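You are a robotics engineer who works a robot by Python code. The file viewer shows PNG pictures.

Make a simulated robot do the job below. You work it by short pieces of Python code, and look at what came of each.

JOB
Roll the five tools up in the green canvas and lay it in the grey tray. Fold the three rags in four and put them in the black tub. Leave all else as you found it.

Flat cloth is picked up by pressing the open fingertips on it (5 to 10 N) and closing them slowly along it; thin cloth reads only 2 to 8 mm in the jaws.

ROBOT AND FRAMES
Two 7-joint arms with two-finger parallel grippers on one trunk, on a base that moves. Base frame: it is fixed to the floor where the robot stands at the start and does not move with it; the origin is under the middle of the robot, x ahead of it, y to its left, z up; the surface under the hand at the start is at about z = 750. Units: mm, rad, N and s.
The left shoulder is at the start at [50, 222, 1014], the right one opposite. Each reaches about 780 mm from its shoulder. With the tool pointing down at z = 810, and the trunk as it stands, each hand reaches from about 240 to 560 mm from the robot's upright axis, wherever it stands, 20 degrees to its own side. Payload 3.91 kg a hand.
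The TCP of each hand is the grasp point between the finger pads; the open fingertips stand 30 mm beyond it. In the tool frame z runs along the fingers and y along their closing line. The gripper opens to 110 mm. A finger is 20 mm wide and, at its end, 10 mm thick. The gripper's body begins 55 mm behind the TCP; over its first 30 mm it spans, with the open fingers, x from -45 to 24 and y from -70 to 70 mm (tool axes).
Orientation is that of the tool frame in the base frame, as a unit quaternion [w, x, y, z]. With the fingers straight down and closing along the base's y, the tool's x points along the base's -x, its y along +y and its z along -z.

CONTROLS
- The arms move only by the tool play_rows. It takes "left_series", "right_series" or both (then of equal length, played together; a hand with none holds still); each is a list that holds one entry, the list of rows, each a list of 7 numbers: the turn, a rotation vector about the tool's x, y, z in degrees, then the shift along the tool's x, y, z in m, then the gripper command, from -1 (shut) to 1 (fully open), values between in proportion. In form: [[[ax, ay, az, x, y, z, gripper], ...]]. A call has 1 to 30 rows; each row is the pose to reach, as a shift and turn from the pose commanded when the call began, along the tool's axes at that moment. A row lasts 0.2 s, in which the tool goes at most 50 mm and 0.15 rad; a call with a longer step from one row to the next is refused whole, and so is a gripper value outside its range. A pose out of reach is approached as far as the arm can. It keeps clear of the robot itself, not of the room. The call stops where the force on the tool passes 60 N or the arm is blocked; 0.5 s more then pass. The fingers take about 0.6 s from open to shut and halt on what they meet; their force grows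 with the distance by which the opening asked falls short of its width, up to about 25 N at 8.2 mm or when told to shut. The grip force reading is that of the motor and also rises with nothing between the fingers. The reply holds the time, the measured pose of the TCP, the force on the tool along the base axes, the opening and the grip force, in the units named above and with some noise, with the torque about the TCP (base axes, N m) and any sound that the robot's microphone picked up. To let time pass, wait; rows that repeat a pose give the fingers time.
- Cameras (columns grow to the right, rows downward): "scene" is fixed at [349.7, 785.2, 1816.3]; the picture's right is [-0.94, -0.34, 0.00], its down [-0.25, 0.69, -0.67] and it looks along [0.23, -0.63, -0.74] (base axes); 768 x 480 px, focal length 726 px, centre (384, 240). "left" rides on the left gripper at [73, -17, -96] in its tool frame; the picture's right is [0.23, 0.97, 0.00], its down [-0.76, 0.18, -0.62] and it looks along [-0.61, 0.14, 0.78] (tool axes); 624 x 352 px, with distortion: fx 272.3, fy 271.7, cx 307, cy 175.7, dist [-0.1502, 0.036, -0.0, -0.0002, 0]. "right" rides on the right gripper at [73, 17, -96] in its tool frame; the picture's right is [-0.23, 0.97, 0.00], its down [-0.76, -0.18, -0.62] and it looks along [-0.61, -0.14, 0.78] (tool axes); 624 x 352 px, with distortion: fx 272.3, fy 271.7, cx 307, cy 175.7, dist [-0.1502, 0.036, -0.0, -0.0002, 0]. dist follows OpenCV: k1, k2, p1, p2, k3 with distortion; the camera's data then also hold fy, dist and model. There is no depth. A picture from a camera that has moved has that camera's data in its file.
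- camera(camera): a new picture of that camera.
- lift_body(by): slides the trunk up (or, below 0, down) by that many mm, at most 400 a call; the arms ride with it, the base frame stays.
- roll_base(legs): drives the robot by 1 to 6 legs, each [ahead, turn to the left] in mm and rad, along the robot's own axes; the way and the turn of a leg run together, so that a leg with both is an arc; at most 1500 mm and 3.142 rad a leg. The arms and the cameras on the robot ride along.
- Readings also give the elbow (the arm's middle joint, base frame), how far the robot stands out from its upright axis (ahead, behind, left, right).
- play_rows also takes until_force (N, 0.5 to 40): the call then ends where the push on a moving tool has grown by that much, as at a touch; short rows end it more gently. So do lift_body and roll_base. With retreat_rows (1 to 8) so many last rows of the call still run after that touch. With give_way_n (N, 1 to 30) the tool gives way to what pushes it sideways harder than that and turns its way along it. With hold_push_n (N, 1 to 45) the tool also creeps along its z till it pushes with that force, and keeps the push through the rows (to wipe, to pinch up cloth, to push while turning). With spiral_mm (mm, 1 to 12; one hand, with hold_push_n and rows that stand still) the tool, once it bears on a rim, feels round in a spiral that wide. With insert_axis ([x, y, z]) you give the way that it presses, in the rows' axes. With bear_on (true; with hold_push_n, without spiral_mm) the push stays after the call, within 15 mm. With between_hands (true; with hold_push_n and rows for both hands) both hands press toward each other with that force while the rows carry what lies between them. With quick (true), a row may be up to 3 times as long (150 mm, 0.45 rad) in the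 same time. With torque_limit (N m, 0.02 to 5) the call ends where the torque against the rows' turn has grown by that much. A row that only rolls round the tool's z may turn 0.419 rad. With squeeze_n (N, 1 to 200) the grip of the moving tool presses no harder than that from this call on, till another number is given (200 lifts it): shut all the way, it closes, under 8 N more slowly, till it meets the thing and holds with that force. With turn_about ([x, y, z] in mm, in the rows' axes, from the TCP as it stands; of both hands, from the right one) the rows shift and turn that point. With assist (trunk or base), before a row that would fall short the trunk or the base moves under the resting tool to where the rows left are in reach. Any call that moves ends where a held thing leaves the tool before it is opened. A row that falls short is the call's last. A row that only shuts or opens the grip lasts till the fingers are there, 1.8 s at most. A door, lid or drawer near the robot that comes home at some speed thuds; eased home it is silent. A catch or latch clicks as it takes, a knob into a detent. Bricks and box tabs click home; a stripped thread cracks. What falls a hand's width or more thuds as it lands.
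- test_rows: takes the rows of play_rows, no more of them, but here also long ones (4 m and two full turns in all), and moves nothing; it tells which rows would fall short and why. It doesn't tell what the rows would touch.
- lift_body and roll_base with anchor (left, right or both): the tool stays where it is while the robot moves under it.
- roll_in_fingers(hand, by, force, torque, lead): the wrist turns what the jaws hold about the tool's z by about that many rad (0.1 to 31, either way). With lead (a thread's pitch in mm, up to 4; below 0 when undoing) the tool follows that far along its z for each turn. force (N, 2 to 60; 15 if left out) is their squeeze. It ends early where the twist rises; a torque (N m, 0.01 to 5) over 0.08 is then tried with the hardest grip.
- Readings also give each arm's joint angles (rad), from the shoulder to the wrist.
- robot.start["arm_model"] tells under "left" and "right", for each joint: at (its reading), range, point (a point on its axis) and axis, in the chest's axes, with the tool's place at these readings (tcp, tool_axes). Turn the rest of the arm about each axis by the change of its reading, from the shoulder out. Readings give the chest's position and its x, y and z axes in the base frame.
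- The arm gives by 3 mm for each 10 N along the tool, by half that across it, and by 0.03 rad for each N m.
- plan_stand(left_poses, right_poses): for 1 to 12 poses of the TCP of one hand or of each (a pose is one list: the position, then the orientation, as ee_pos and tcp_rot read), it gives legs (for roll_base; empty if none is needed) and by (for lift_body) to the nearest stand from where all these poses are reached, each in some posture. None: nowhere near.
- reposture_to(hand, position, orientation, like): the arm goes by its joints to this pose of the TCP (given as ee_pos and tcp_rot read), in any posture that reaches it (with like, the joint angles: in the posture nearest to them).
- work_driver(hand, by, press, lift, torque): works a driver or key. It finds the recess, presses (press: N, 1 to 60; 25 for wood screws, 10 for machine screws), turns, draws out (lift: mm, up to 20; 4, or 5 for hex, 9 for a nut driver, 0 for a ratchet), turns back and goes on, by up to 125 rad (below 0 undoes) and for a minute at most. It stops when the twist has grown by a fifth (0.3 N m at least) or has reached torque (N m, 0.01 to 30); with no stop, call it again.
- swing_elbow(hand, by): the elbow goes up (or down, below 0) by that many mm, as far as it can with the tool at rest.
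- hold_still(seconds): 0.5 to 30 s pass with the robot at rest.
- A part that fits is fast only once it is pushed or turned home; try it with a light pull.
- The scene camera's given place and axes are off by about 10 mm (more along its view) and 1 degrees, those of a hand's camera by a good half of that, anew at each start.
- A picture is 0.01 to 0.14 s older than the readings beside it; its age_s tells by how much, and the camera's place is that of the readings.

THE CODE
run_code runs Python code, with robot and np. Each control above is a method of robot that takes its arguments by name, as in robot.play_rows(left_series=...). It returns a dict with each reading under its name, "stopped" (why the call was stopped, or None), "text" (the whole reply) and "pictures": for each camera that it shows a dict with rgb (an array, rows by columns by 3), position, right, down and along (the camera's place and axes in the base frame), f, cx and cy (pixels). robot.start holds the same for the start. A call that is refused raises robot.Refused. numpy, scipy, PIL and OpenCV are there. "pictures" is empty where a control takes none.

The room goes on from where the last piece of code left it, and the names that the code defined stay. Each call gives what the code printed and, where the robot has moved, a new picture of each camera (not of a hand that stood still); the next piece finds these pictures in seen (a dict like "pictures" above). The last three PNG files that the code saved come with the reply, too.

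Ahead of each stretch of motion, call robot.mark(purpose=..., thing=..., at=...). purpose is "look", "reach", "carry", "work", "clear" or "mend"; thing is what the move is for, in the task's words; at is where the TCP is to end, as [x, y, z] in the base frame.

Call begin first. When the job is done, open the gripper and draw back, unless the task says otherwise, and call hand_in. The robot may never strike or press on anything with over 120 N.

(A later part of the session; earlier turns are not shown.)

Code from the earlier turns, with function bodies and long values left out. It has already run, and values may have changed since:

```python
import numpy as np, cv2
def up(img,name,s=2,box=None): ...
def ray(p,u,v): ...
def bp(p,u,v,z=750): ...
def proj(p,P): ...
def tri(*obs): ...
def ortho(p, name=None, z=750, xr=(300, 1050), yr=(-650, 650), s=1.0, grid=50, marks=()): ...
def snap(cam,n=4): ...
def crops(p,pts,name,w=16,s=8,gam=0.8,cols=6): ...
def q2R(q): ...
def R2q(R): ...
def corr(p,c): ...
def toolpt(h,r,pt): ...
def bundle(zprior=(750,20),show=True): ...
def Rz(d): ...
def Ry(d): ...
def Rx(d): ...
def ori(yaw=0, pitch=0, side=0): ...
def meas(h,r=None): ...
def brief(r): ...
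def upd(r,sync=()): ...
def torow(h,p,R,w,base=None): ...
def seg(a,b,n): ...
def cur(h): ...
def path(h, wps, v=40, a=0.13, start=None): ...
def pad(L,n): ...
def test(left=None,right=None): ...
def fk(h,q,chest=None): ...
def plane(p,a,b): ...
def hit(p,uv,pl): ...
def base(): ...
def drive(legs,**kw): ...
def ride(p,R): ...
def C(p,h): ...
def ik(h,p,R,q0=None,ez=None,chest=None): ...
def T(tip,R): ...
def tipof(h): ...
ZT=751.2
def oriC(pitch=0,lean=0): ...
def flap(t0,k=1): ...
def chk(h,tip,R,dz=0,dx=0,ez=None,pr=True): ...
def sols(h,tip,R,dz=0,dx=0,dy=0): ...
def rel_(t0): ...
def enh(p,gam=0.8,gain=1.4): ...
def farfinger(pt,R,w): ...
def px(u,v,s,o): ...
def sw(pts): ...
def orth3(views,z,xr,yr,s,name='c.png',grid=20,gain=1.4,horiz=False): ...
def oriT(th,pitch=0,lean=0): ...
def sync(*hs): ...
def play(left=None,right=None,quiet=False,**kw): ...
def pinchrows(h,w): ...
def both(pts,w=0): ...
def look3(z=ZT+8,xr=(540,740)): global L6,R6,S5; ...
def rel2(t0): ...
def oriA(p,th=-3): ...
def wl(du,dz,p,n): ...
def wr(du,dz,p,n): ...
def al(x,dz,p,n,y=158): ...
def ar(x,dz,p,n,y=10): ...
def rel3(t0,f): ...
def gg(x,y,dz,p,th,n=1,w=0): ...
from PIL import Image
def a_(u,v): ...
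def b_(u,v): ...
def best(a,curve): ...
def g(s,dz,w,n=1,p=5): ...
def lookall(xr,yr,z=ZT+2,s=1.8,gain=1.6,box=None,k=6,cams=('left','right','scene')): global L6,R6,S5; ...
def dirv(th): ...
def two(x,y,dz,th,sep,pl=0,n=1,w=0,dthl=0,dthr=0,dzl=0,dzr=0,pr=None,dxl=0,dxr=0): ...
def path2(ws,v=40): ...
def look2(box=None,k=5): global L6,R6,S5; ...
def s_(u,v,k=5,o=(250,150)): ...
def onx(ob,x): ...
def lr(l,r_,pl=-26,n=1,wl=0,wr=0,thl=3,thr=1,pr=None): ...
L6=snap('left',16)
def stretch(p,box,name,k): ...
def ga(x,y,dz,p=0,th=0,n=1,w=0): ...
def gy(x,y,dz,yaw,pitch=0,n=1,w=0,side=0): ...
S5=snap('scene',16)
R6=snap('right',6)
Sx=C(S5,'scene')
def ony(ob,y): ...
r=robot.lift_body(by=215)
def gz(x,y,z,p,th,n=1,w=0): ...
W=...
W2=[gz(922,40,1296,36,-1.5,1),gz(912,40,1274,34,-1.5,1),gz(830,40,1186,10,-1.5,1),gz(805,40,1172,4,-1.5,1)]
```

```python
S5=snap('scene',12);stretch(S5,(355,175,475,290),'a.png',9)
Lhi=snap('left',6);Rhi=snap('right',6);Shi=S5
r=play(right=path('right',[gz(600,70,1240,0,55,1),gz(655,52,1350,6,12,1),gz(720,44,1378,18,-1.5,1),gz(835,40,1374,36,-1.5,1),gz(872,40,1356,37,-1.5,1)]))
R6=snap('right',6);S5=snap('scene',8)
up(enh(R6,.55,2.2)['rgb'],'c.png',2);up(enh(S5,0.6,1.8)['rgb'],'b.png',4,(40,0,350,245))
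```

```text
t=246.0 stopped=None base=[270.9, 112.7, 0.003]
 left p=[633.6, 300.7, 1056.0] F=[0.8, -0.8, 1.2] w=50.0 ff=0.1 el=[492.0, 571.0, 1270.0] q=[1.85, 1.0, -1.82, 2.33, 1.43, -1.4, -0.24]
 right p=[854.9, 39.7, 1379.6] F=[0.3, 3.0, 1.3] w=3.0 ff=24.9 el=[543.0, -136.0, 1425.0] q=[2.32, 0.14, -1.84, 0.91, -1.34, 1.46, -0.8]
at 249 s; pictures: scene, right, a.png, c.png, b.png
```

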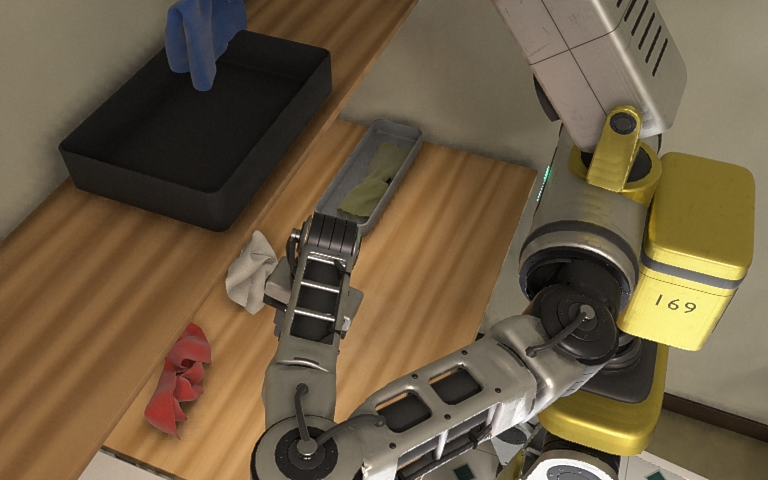

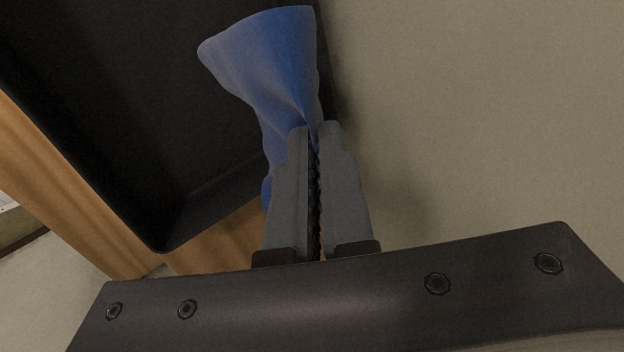

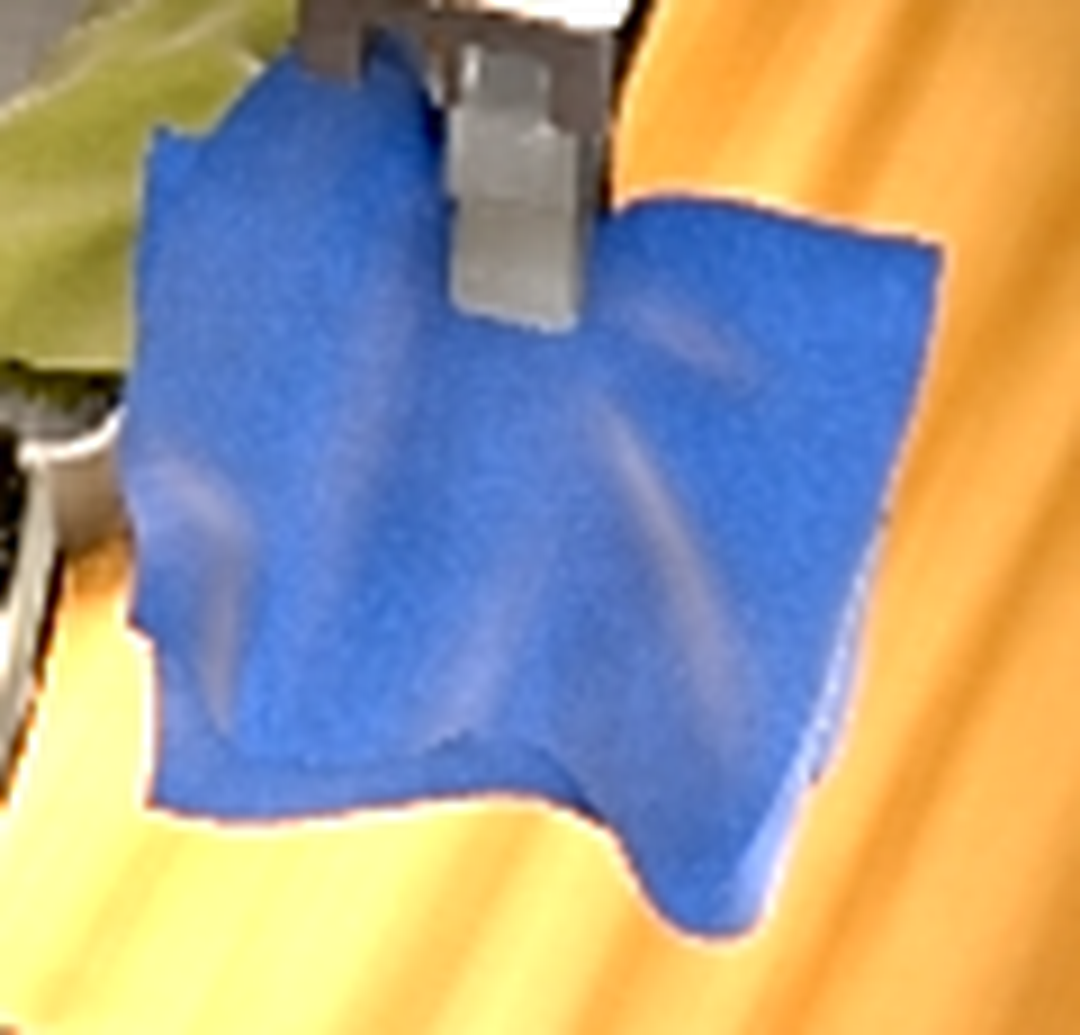

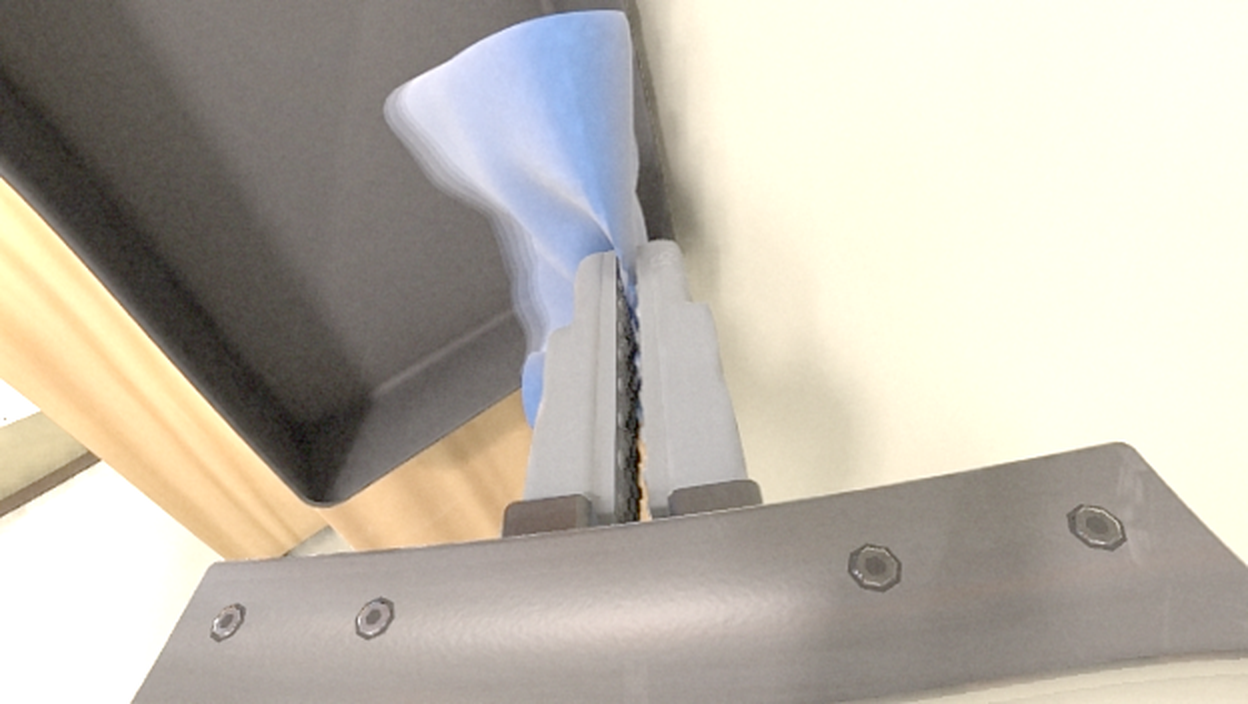

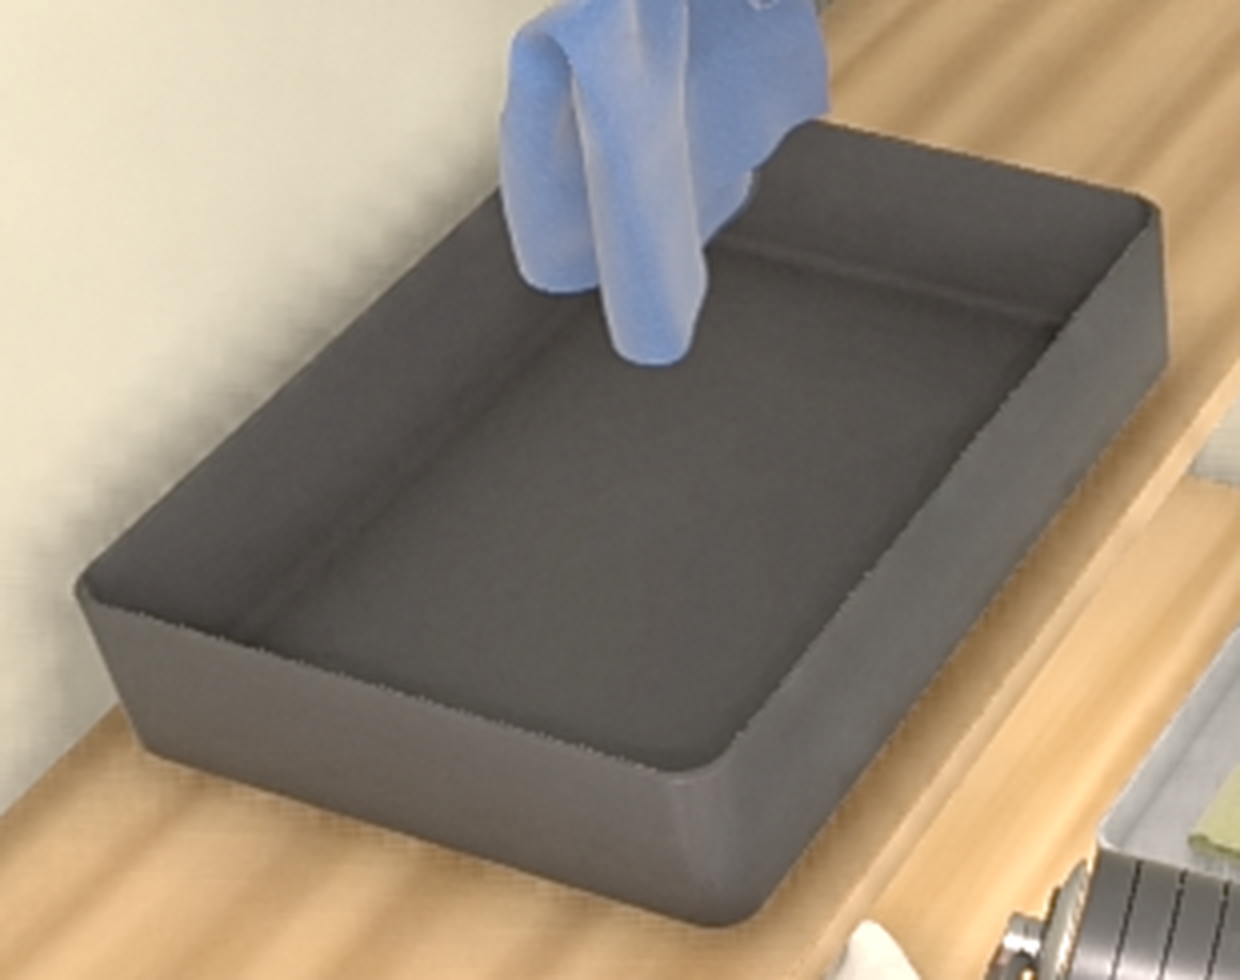

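```python
Sx=C(S5,'scene');B=C(R6,'right')
def sb(u,v): return (Sx,*px(u,v,4,(40,0)))
def rb(u,v): return (B,*px(u,v,2,(0,0)))
def line2(o1,o2,o3,o4):
    a,d1=ray(*o1);_,d2=ray(*o2);n=np.cross(d1,d2);out=[]
    for o in (o3,o4):
        b,d=ray(*o);out.append((b+d*((a-b)@n)/(d@n)).round(1))
    return out
print('rim corner',tri(sb(1157,203),rb(313,503)))
print('right rim',line2(sb(820,120),sb(1130,192),rb(350,497),rb(520,390)))
print('right floor',line2(sb(730,247),sb(1050,325),rb(380,392),rb(505,314)))
print('front rim',line2(sb(745,730),sb(1140,232),rb(10,190),rb(290,488)))
for z in (1162,1227): print(z,bp(*rb(10,190),z).round(),bp(*rb(290,488),z).round(),bp(*rb(350,497),z).round(),bp(*rb(380,392),z).round(),bp(*rb(505,314),z).round(),bp(*rb(640,20),z).round(),bp(*rb(680,230),z).round())
print(tipof('right'))
```

```text
rim corner (array([ 742.3,  -63.2, 1224.2]), [np.float64(1.8), np.float64(1.8)])
right rim [array([ 757.4,  -73.5, 1221.2]), array([ 862. ,  -81.4, 1218.3])]
right floor [array([ 796.7,  -72.5, 1153.3]), array([ 888.6,  -72. , 1155.9])]
front rim [array([ 743.9,  107. , 1224.8]), array([ 740.9,  -46.7, 1223.7])]
1162 [ 725.  106. 1162.] [ 721.  -89. 1162.] [ 743. -120. 1162.] [ 797.  -67. 1162.] [ 887.  -68. 1162.] [1041.   61. 1162.] [1035.  -86. 1162.]
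1227 [ 745.  107. 1227.] [ 742.  -45. 1227.] [ 759.  -69. 1227.] [ 801.  -28. 1227.] [ 871.  -29. 1227.] [ 991.   72. 1227.] [ 987.  -43. 1227.]
[ 872.7390538    39.05843473 1355.48866338]
at 249 s; pictures: none, as the robot has not moved
```

```python
W2=[gz(925,38,1314,37,-1.5,1),gz(935,36,1294,36,-1.5,1),gz(905,36,1272,32,-1.5,2),gz(850,36,1225,18,-1.5,3),gz(806,36,1184,6,-1.5,3),gz(790,36,1172,2,-1.5,2)]
test(right=path('right',W2))
robot.mark(purpose='carry',thing='blue rag',at=[789,36,1202])
r=play(right=path('right',W2))
def looktub(h='right'):
    global R6,L6,S5
    H=snap(h,6);S5=snap('scene',8)
    if h=='right':R6=H
    else: L6=H
    up(enh(H,.6,2.0)['rgb'],'c.png',2);up(enh(S5,0.6,1.8)['rgb'],'b.png',4,(40,0,350,245))
    orth3([C(H,h),C(S5,'scene')],1166,(730,1000),(-90,290),2.2,name='a.png',gain=2.0)
looktub()
```

```text
every row is in reach
t=251.9 stopped=None base=[270.9, 112.7, 0.003]
 left p=[633.5, 300.8, 1056.0] F=[2.9, -0.6, 1.0] w=50.0 ff=0.1 el=[492.0, 571.0, 1270.0] q=[1.85, 1.01, -1.82, 2.33, 1.43, -1.4, -0.24]
 right p=[788.7, 35.3, 1204.0] F=[2.2, 0.1, 5.7] w=3.0 ff=24.3 el=[581.0, -170.0, 1363.0] q=[2.08, 0.25, -1.85, 1.16, -1.1, 1.62, -0.68]
at 252 s; pictures: scene, right, c.png, b.png, a.png
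```

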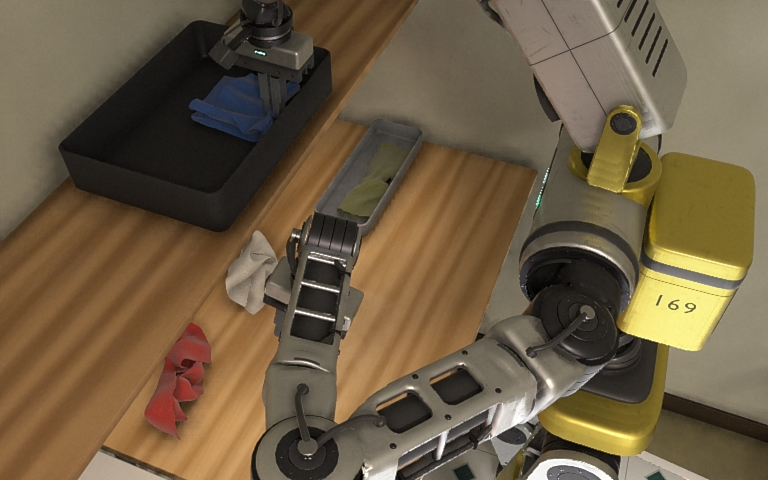

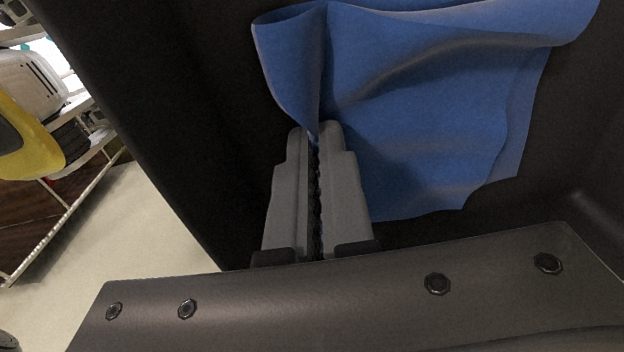

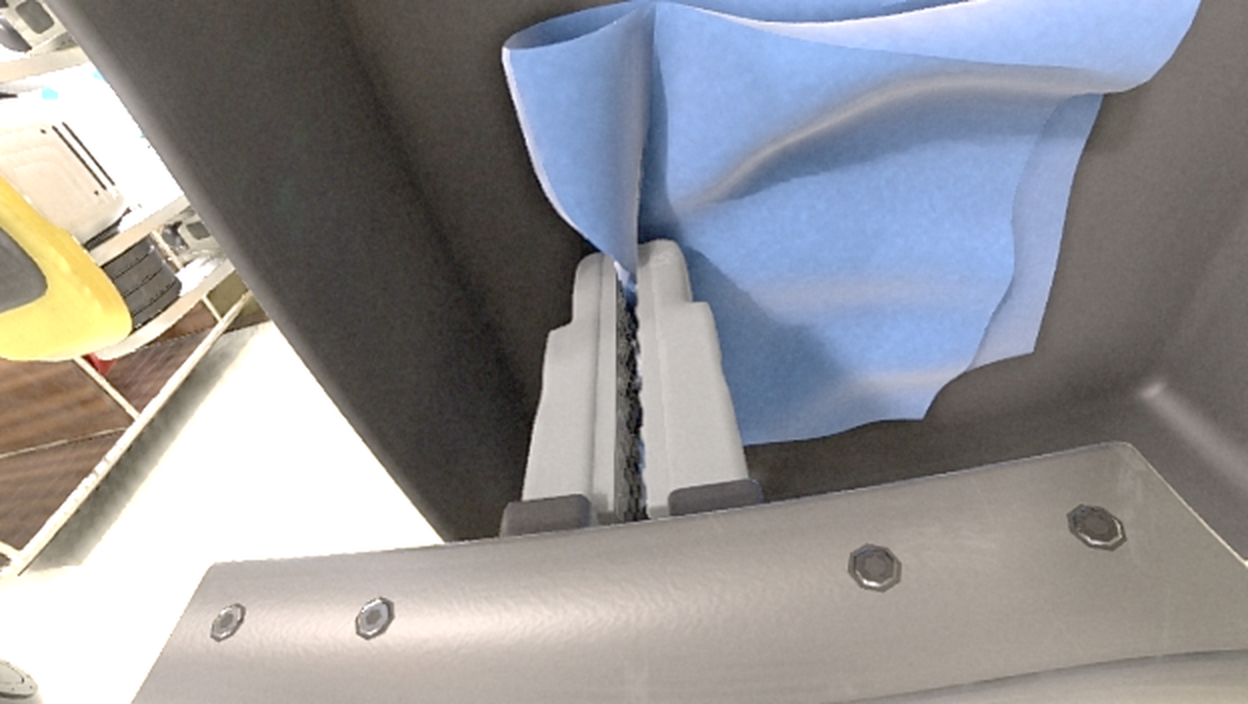

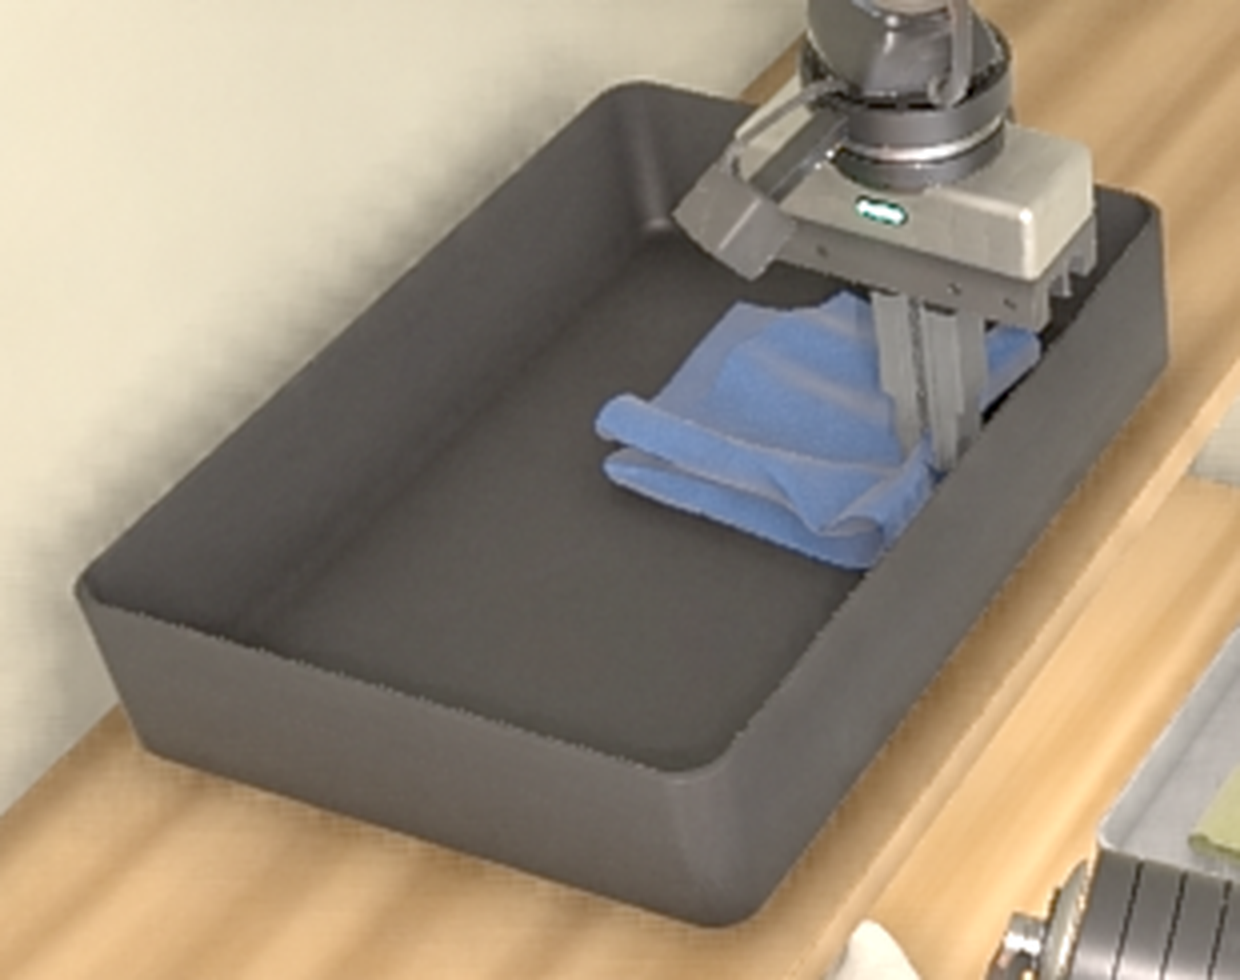

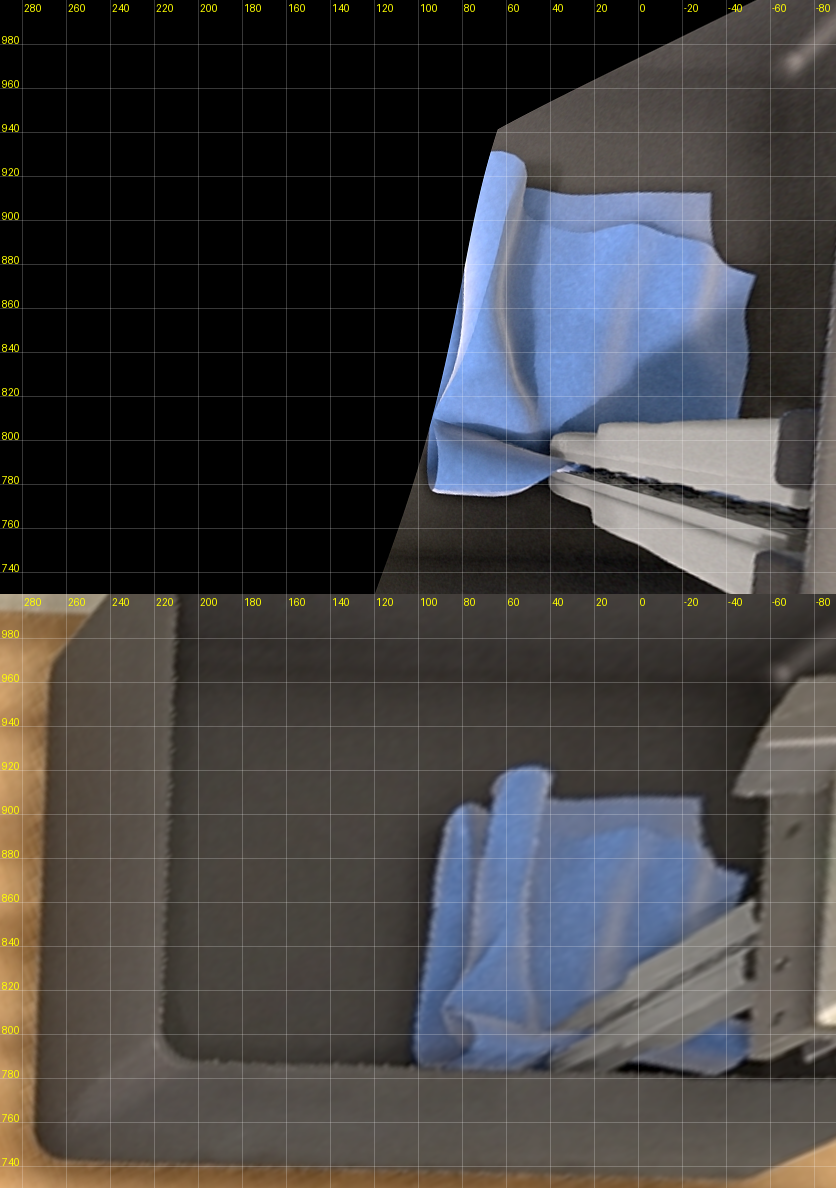

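```python
robot.mark(purpose='clear',thing='blue rag',at=[788,45,1300])
r=play(right=path('right',[gz(789,36,1177,2,-1.5,1,14),gz(789,36,1183,2,-1.5,1,24),gz(785,36,1215,3,-1.5,2,26),gz(790,50,1270,10,-1.5,2,40)]))
looktub()
```

```text
t=253.6 stopped=None base=[270.9, 112.7, 0.003]
 left p=[633.6, 300.5, 1056.0] F=[1.6, 1.2, 0.2] w=50.0 ff=0.0 el=[492.0, 571.0, 1270.0] q=[1.85, 1.0, -1.82, 2.33, 1.43, -1.4, -0.24]
 right p=[785.4, 49.8, 1299.5] F=[-0.1, 1.6, 0.0] w=40.5 ff=0.0 el=[560.0, -147.0, 1402.0] q=[2.22, 0.18, -1.78, 1.02, -1.11, 1.72, -0.71]
at 254 s; pictures: scene, right, c.png, b.png, a.png
```

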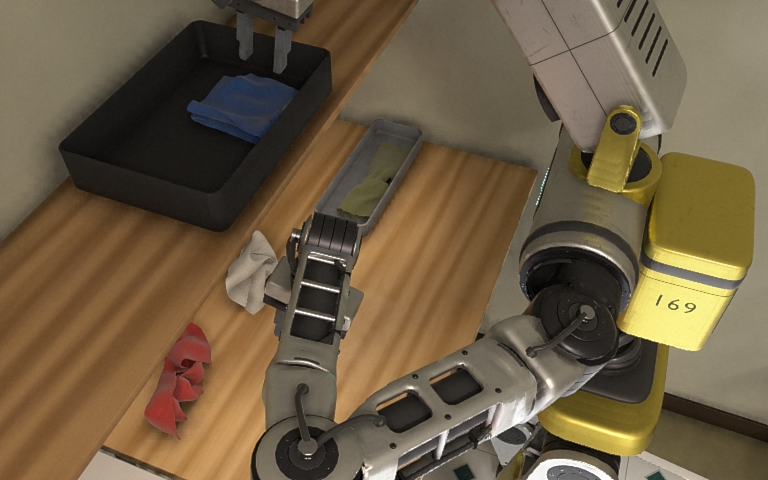

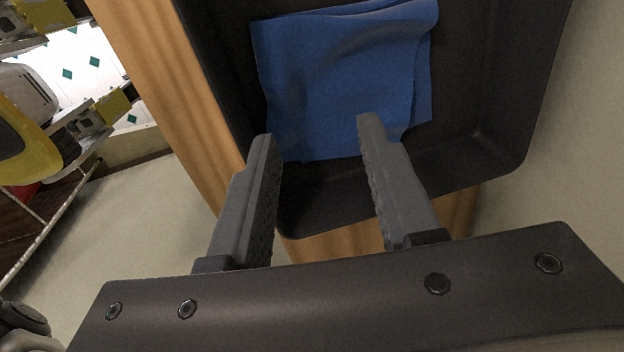

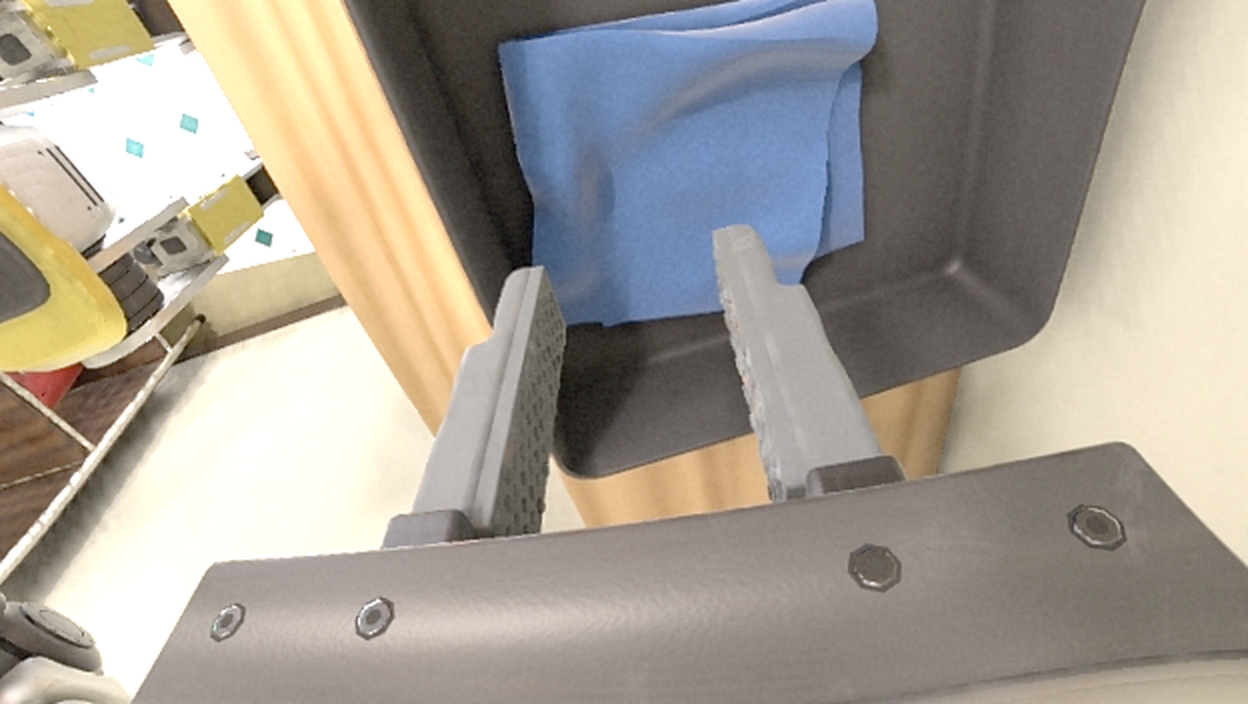

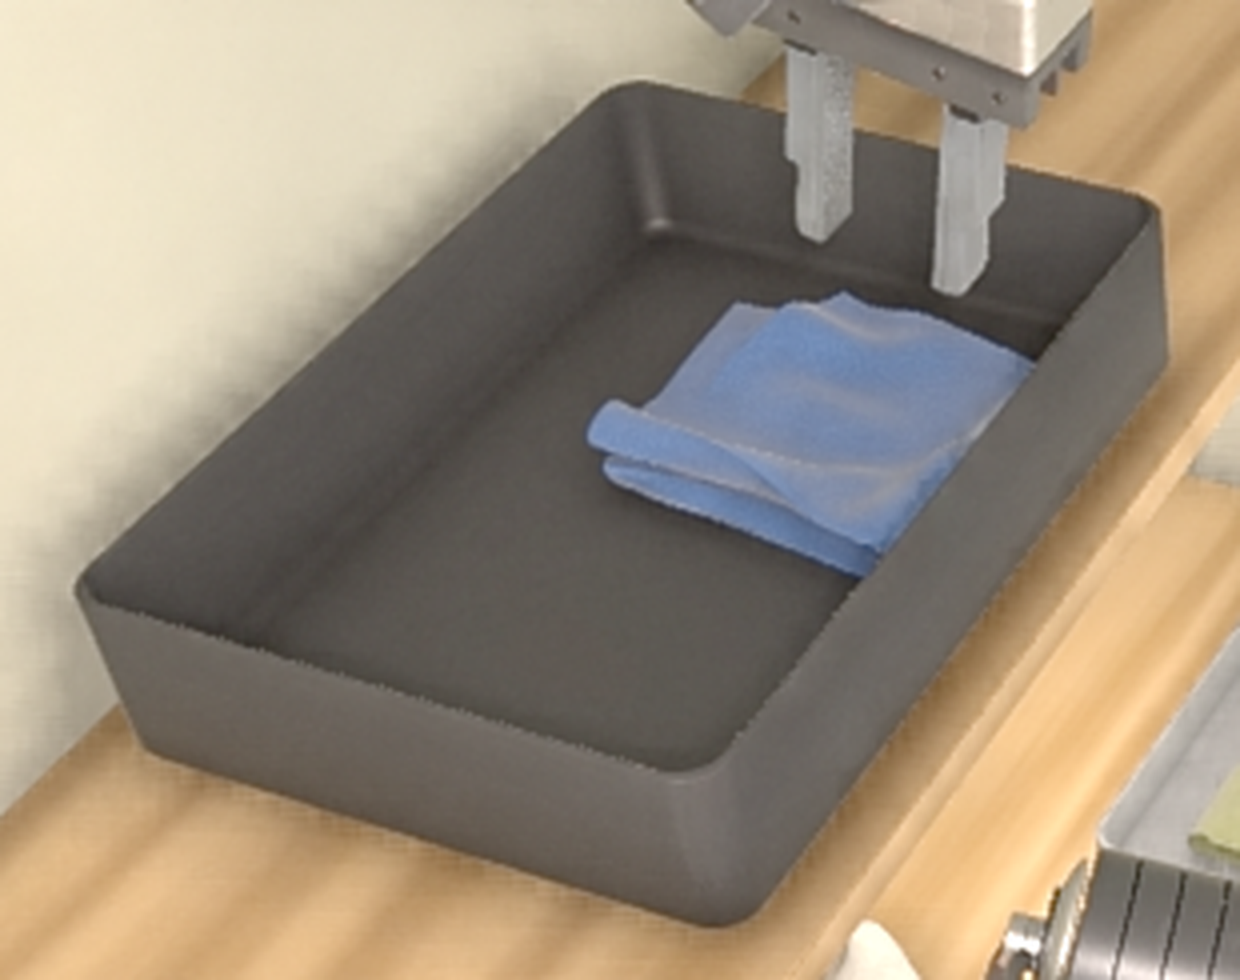

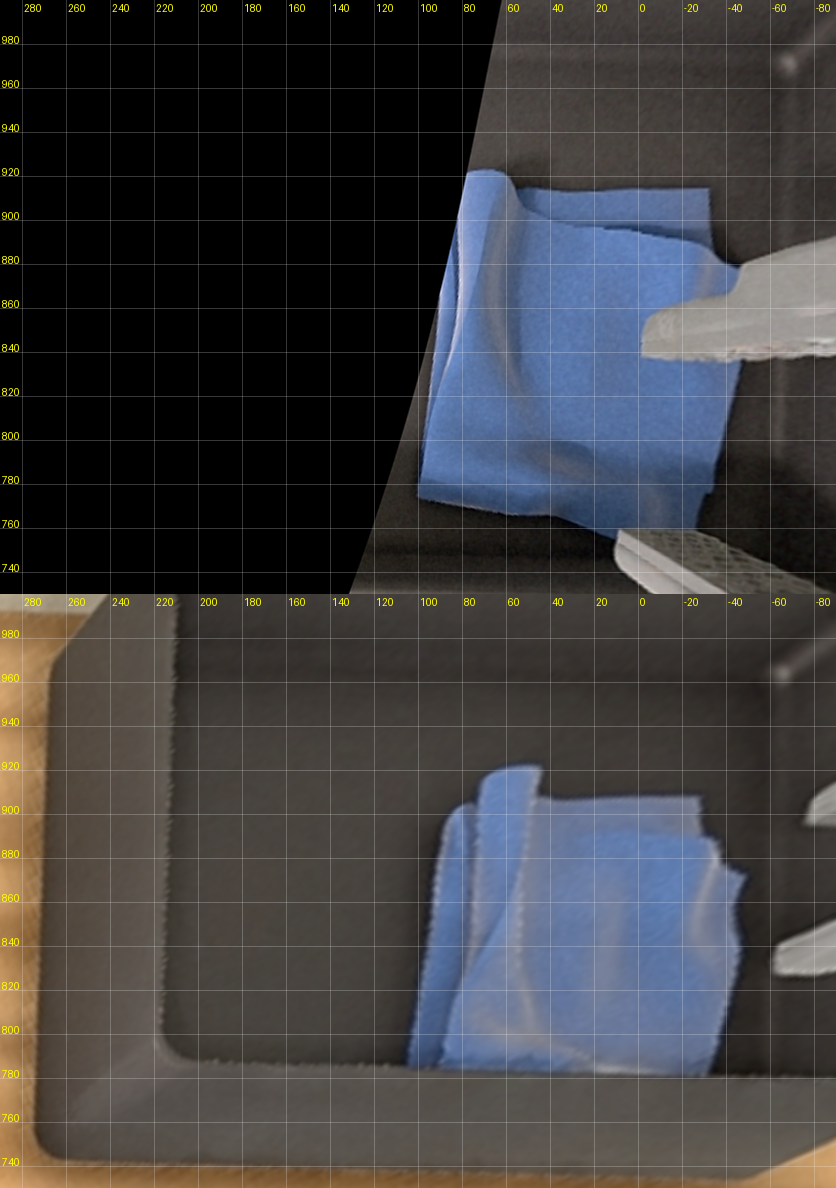

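```python
R6=snap('right',16);S5=snap('scene',24);Sx=C(S5,'scene');B=C(R6,'right')
stretch(S5,(180,62,310,152),'b.png',10);stretch(R6,(240,0,450,175),'c.png',6)
```

```text
at 254 s; pictures: b.png, c.png
```

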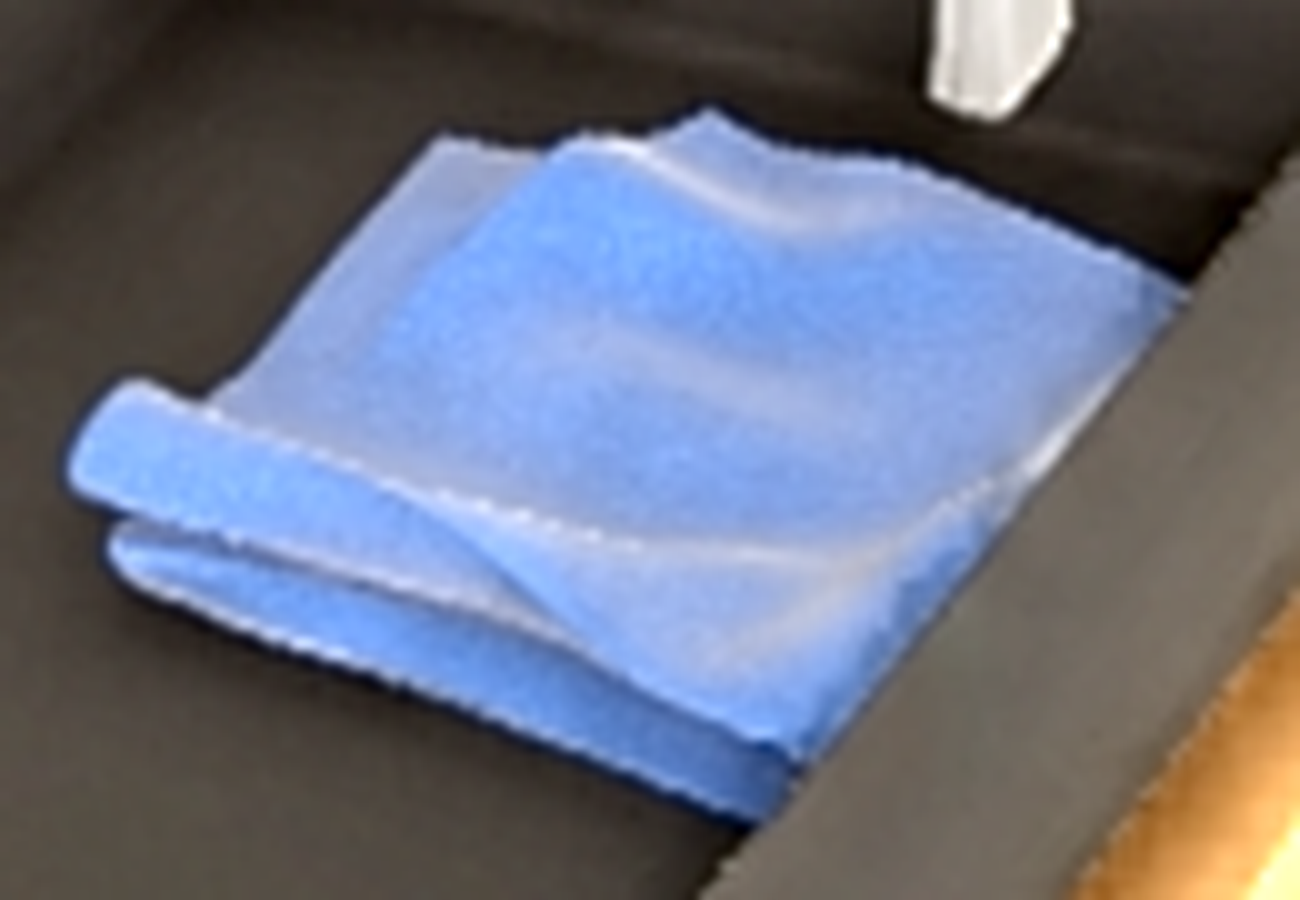

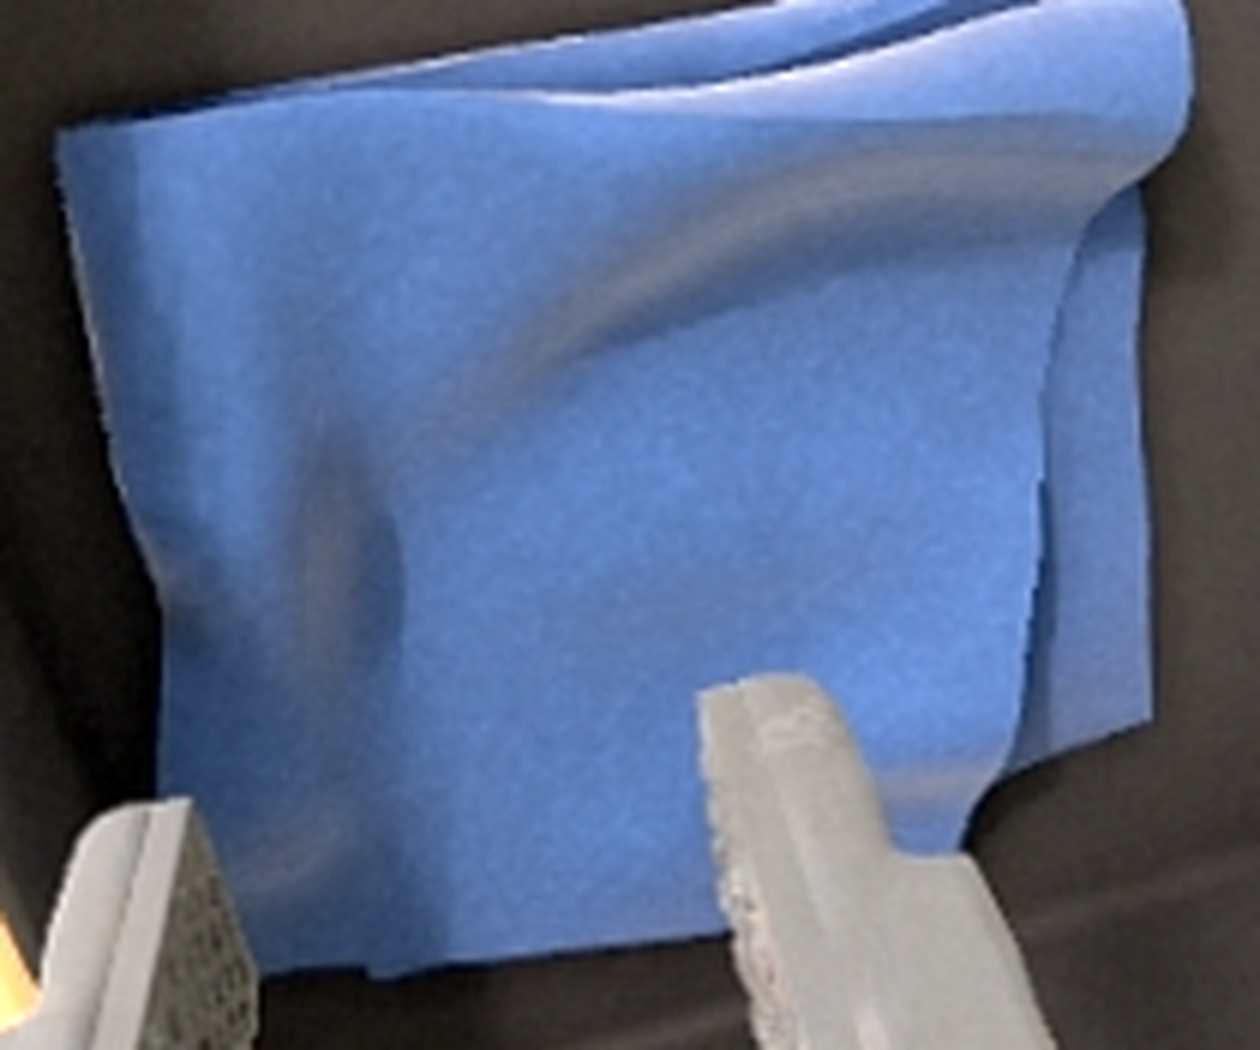

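```python
def sb(u,v): return (Sx,*px(u,v,10,(180,62)))
def rb(u,v): return (B,*px(u,v,6,(240,0)))
print('D',tri(sb(440,135),rb(1152,718)))
print('near-left',tri(sb(800,755),rb(58,130)))
print('flute',tri(sb(140,382),rb(1185,120)),tri(sb(72,475),rb(1170,0)))
print('wave',tri(sb(590,136),rb(1010,755)),tri(sb(545,158),rb(1022,680)),tri(sb(650,140),rb(975,810)))
print('edge',line2(sb(540,162),sb(380,345),rb(1022,680),rb(1040,470)))
for z in (1166,1172,1178,1184): print(z,'A',bp(*sb(712,107),z).round(),'crest',bp(*sb(590,136),z).round(),bp(*rb(1010,755),z).round(),'crest2',bp(*sb(790,225),z).round())
```

```text
D (array([ 917.6,  -38.6, 1157.1]), [np.float64(2.1), np.float64(2.1)])
near-left (array([ 776.4,  102.7, 1179.7]), [np.float64(1.6), np.float64(1.6)])
flute (array([ 905.1,   67.1, 1186.9]), [np.float64(3.1), np.float64(3.1)]) (array([ 910.1,   79.9, 1177.6]), [np.float64(2.4), np.float64(2.4)])
wave (array([ 883.6,  -28. , 1171.3]), [np.float64(2.5), np.float64(2.5)]) (array([ 881.4,   -9.9, 1179.8]), [np.float64(3.3), np.float64(3.3)]) (array([ 882.5,  -44. , 1160.4]), [np.float64(1.8), np.float64(1.8)])
edge [array([ 893. ,  -19.5, 1162.2]), array([ 905.8,    8.4, 1146.9])]
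1166 A [ 871.  -49. 1166.] crest [ 886.  -36. 1166.] [ 888.  -30. 1166.] crest2 [ 846.  -25. 1166.]
1172 A [ 867.  -42. 1172.] crest [ 881.  -28. 1172.] [ 886.  -26. 1172.] crest2 [ 841.  -18. 1172.]
1178 A [ 862.  -34. 1178.] crest [ 876.  -21. 1178.] [ 883.  -22. 1178.] crest2 [ 837.  -10. 1178.]
1184 A [ 857.  -26. 1184.] crest [ 871.  -13. 1184.] [ 880.  -18. 1184.] crest2 [ 832.   -3. 1184.]
at 254 s; pictures: none, as the robot has not moved
```

```python
L9=snap('left',16);S9=snap('scene',16)
def cr(p,box,k,gam=0.7,gain=1.6):
    im=Image.fromarray(enh(p,gam,gain)['rgb'].astype(np.uint8)).crop(box);return np.array(im.resize((int(im.width*k),int(im.height*k)),Image.LANCZOS))
def tile(ims,name):
    H=max(i.shape[0] for i in ims);Image.fromarray(np.hstack([np.pad(i,((0,H-i.shape[0]),(0,4),(0,0))) for i in ims])).save(name)
tile([cr(L9,(375,0,465,140),7),cr(S9,(135,315,220,445),8)],'a.png')
tile([cr(Rhi,(370,135,485,220),7),cr(L6,(450,25,620,230),4.5)],'b.png')
orth3([C(L9,'left'),C(S9,'scene'),C(Rhi,'right')],ZT+3,(780,1010),(140,420),2,name='c.png',gain=1.6,horiz=True)
```

```text
at 254 s; pictures: a.png, b.png, c.png
```

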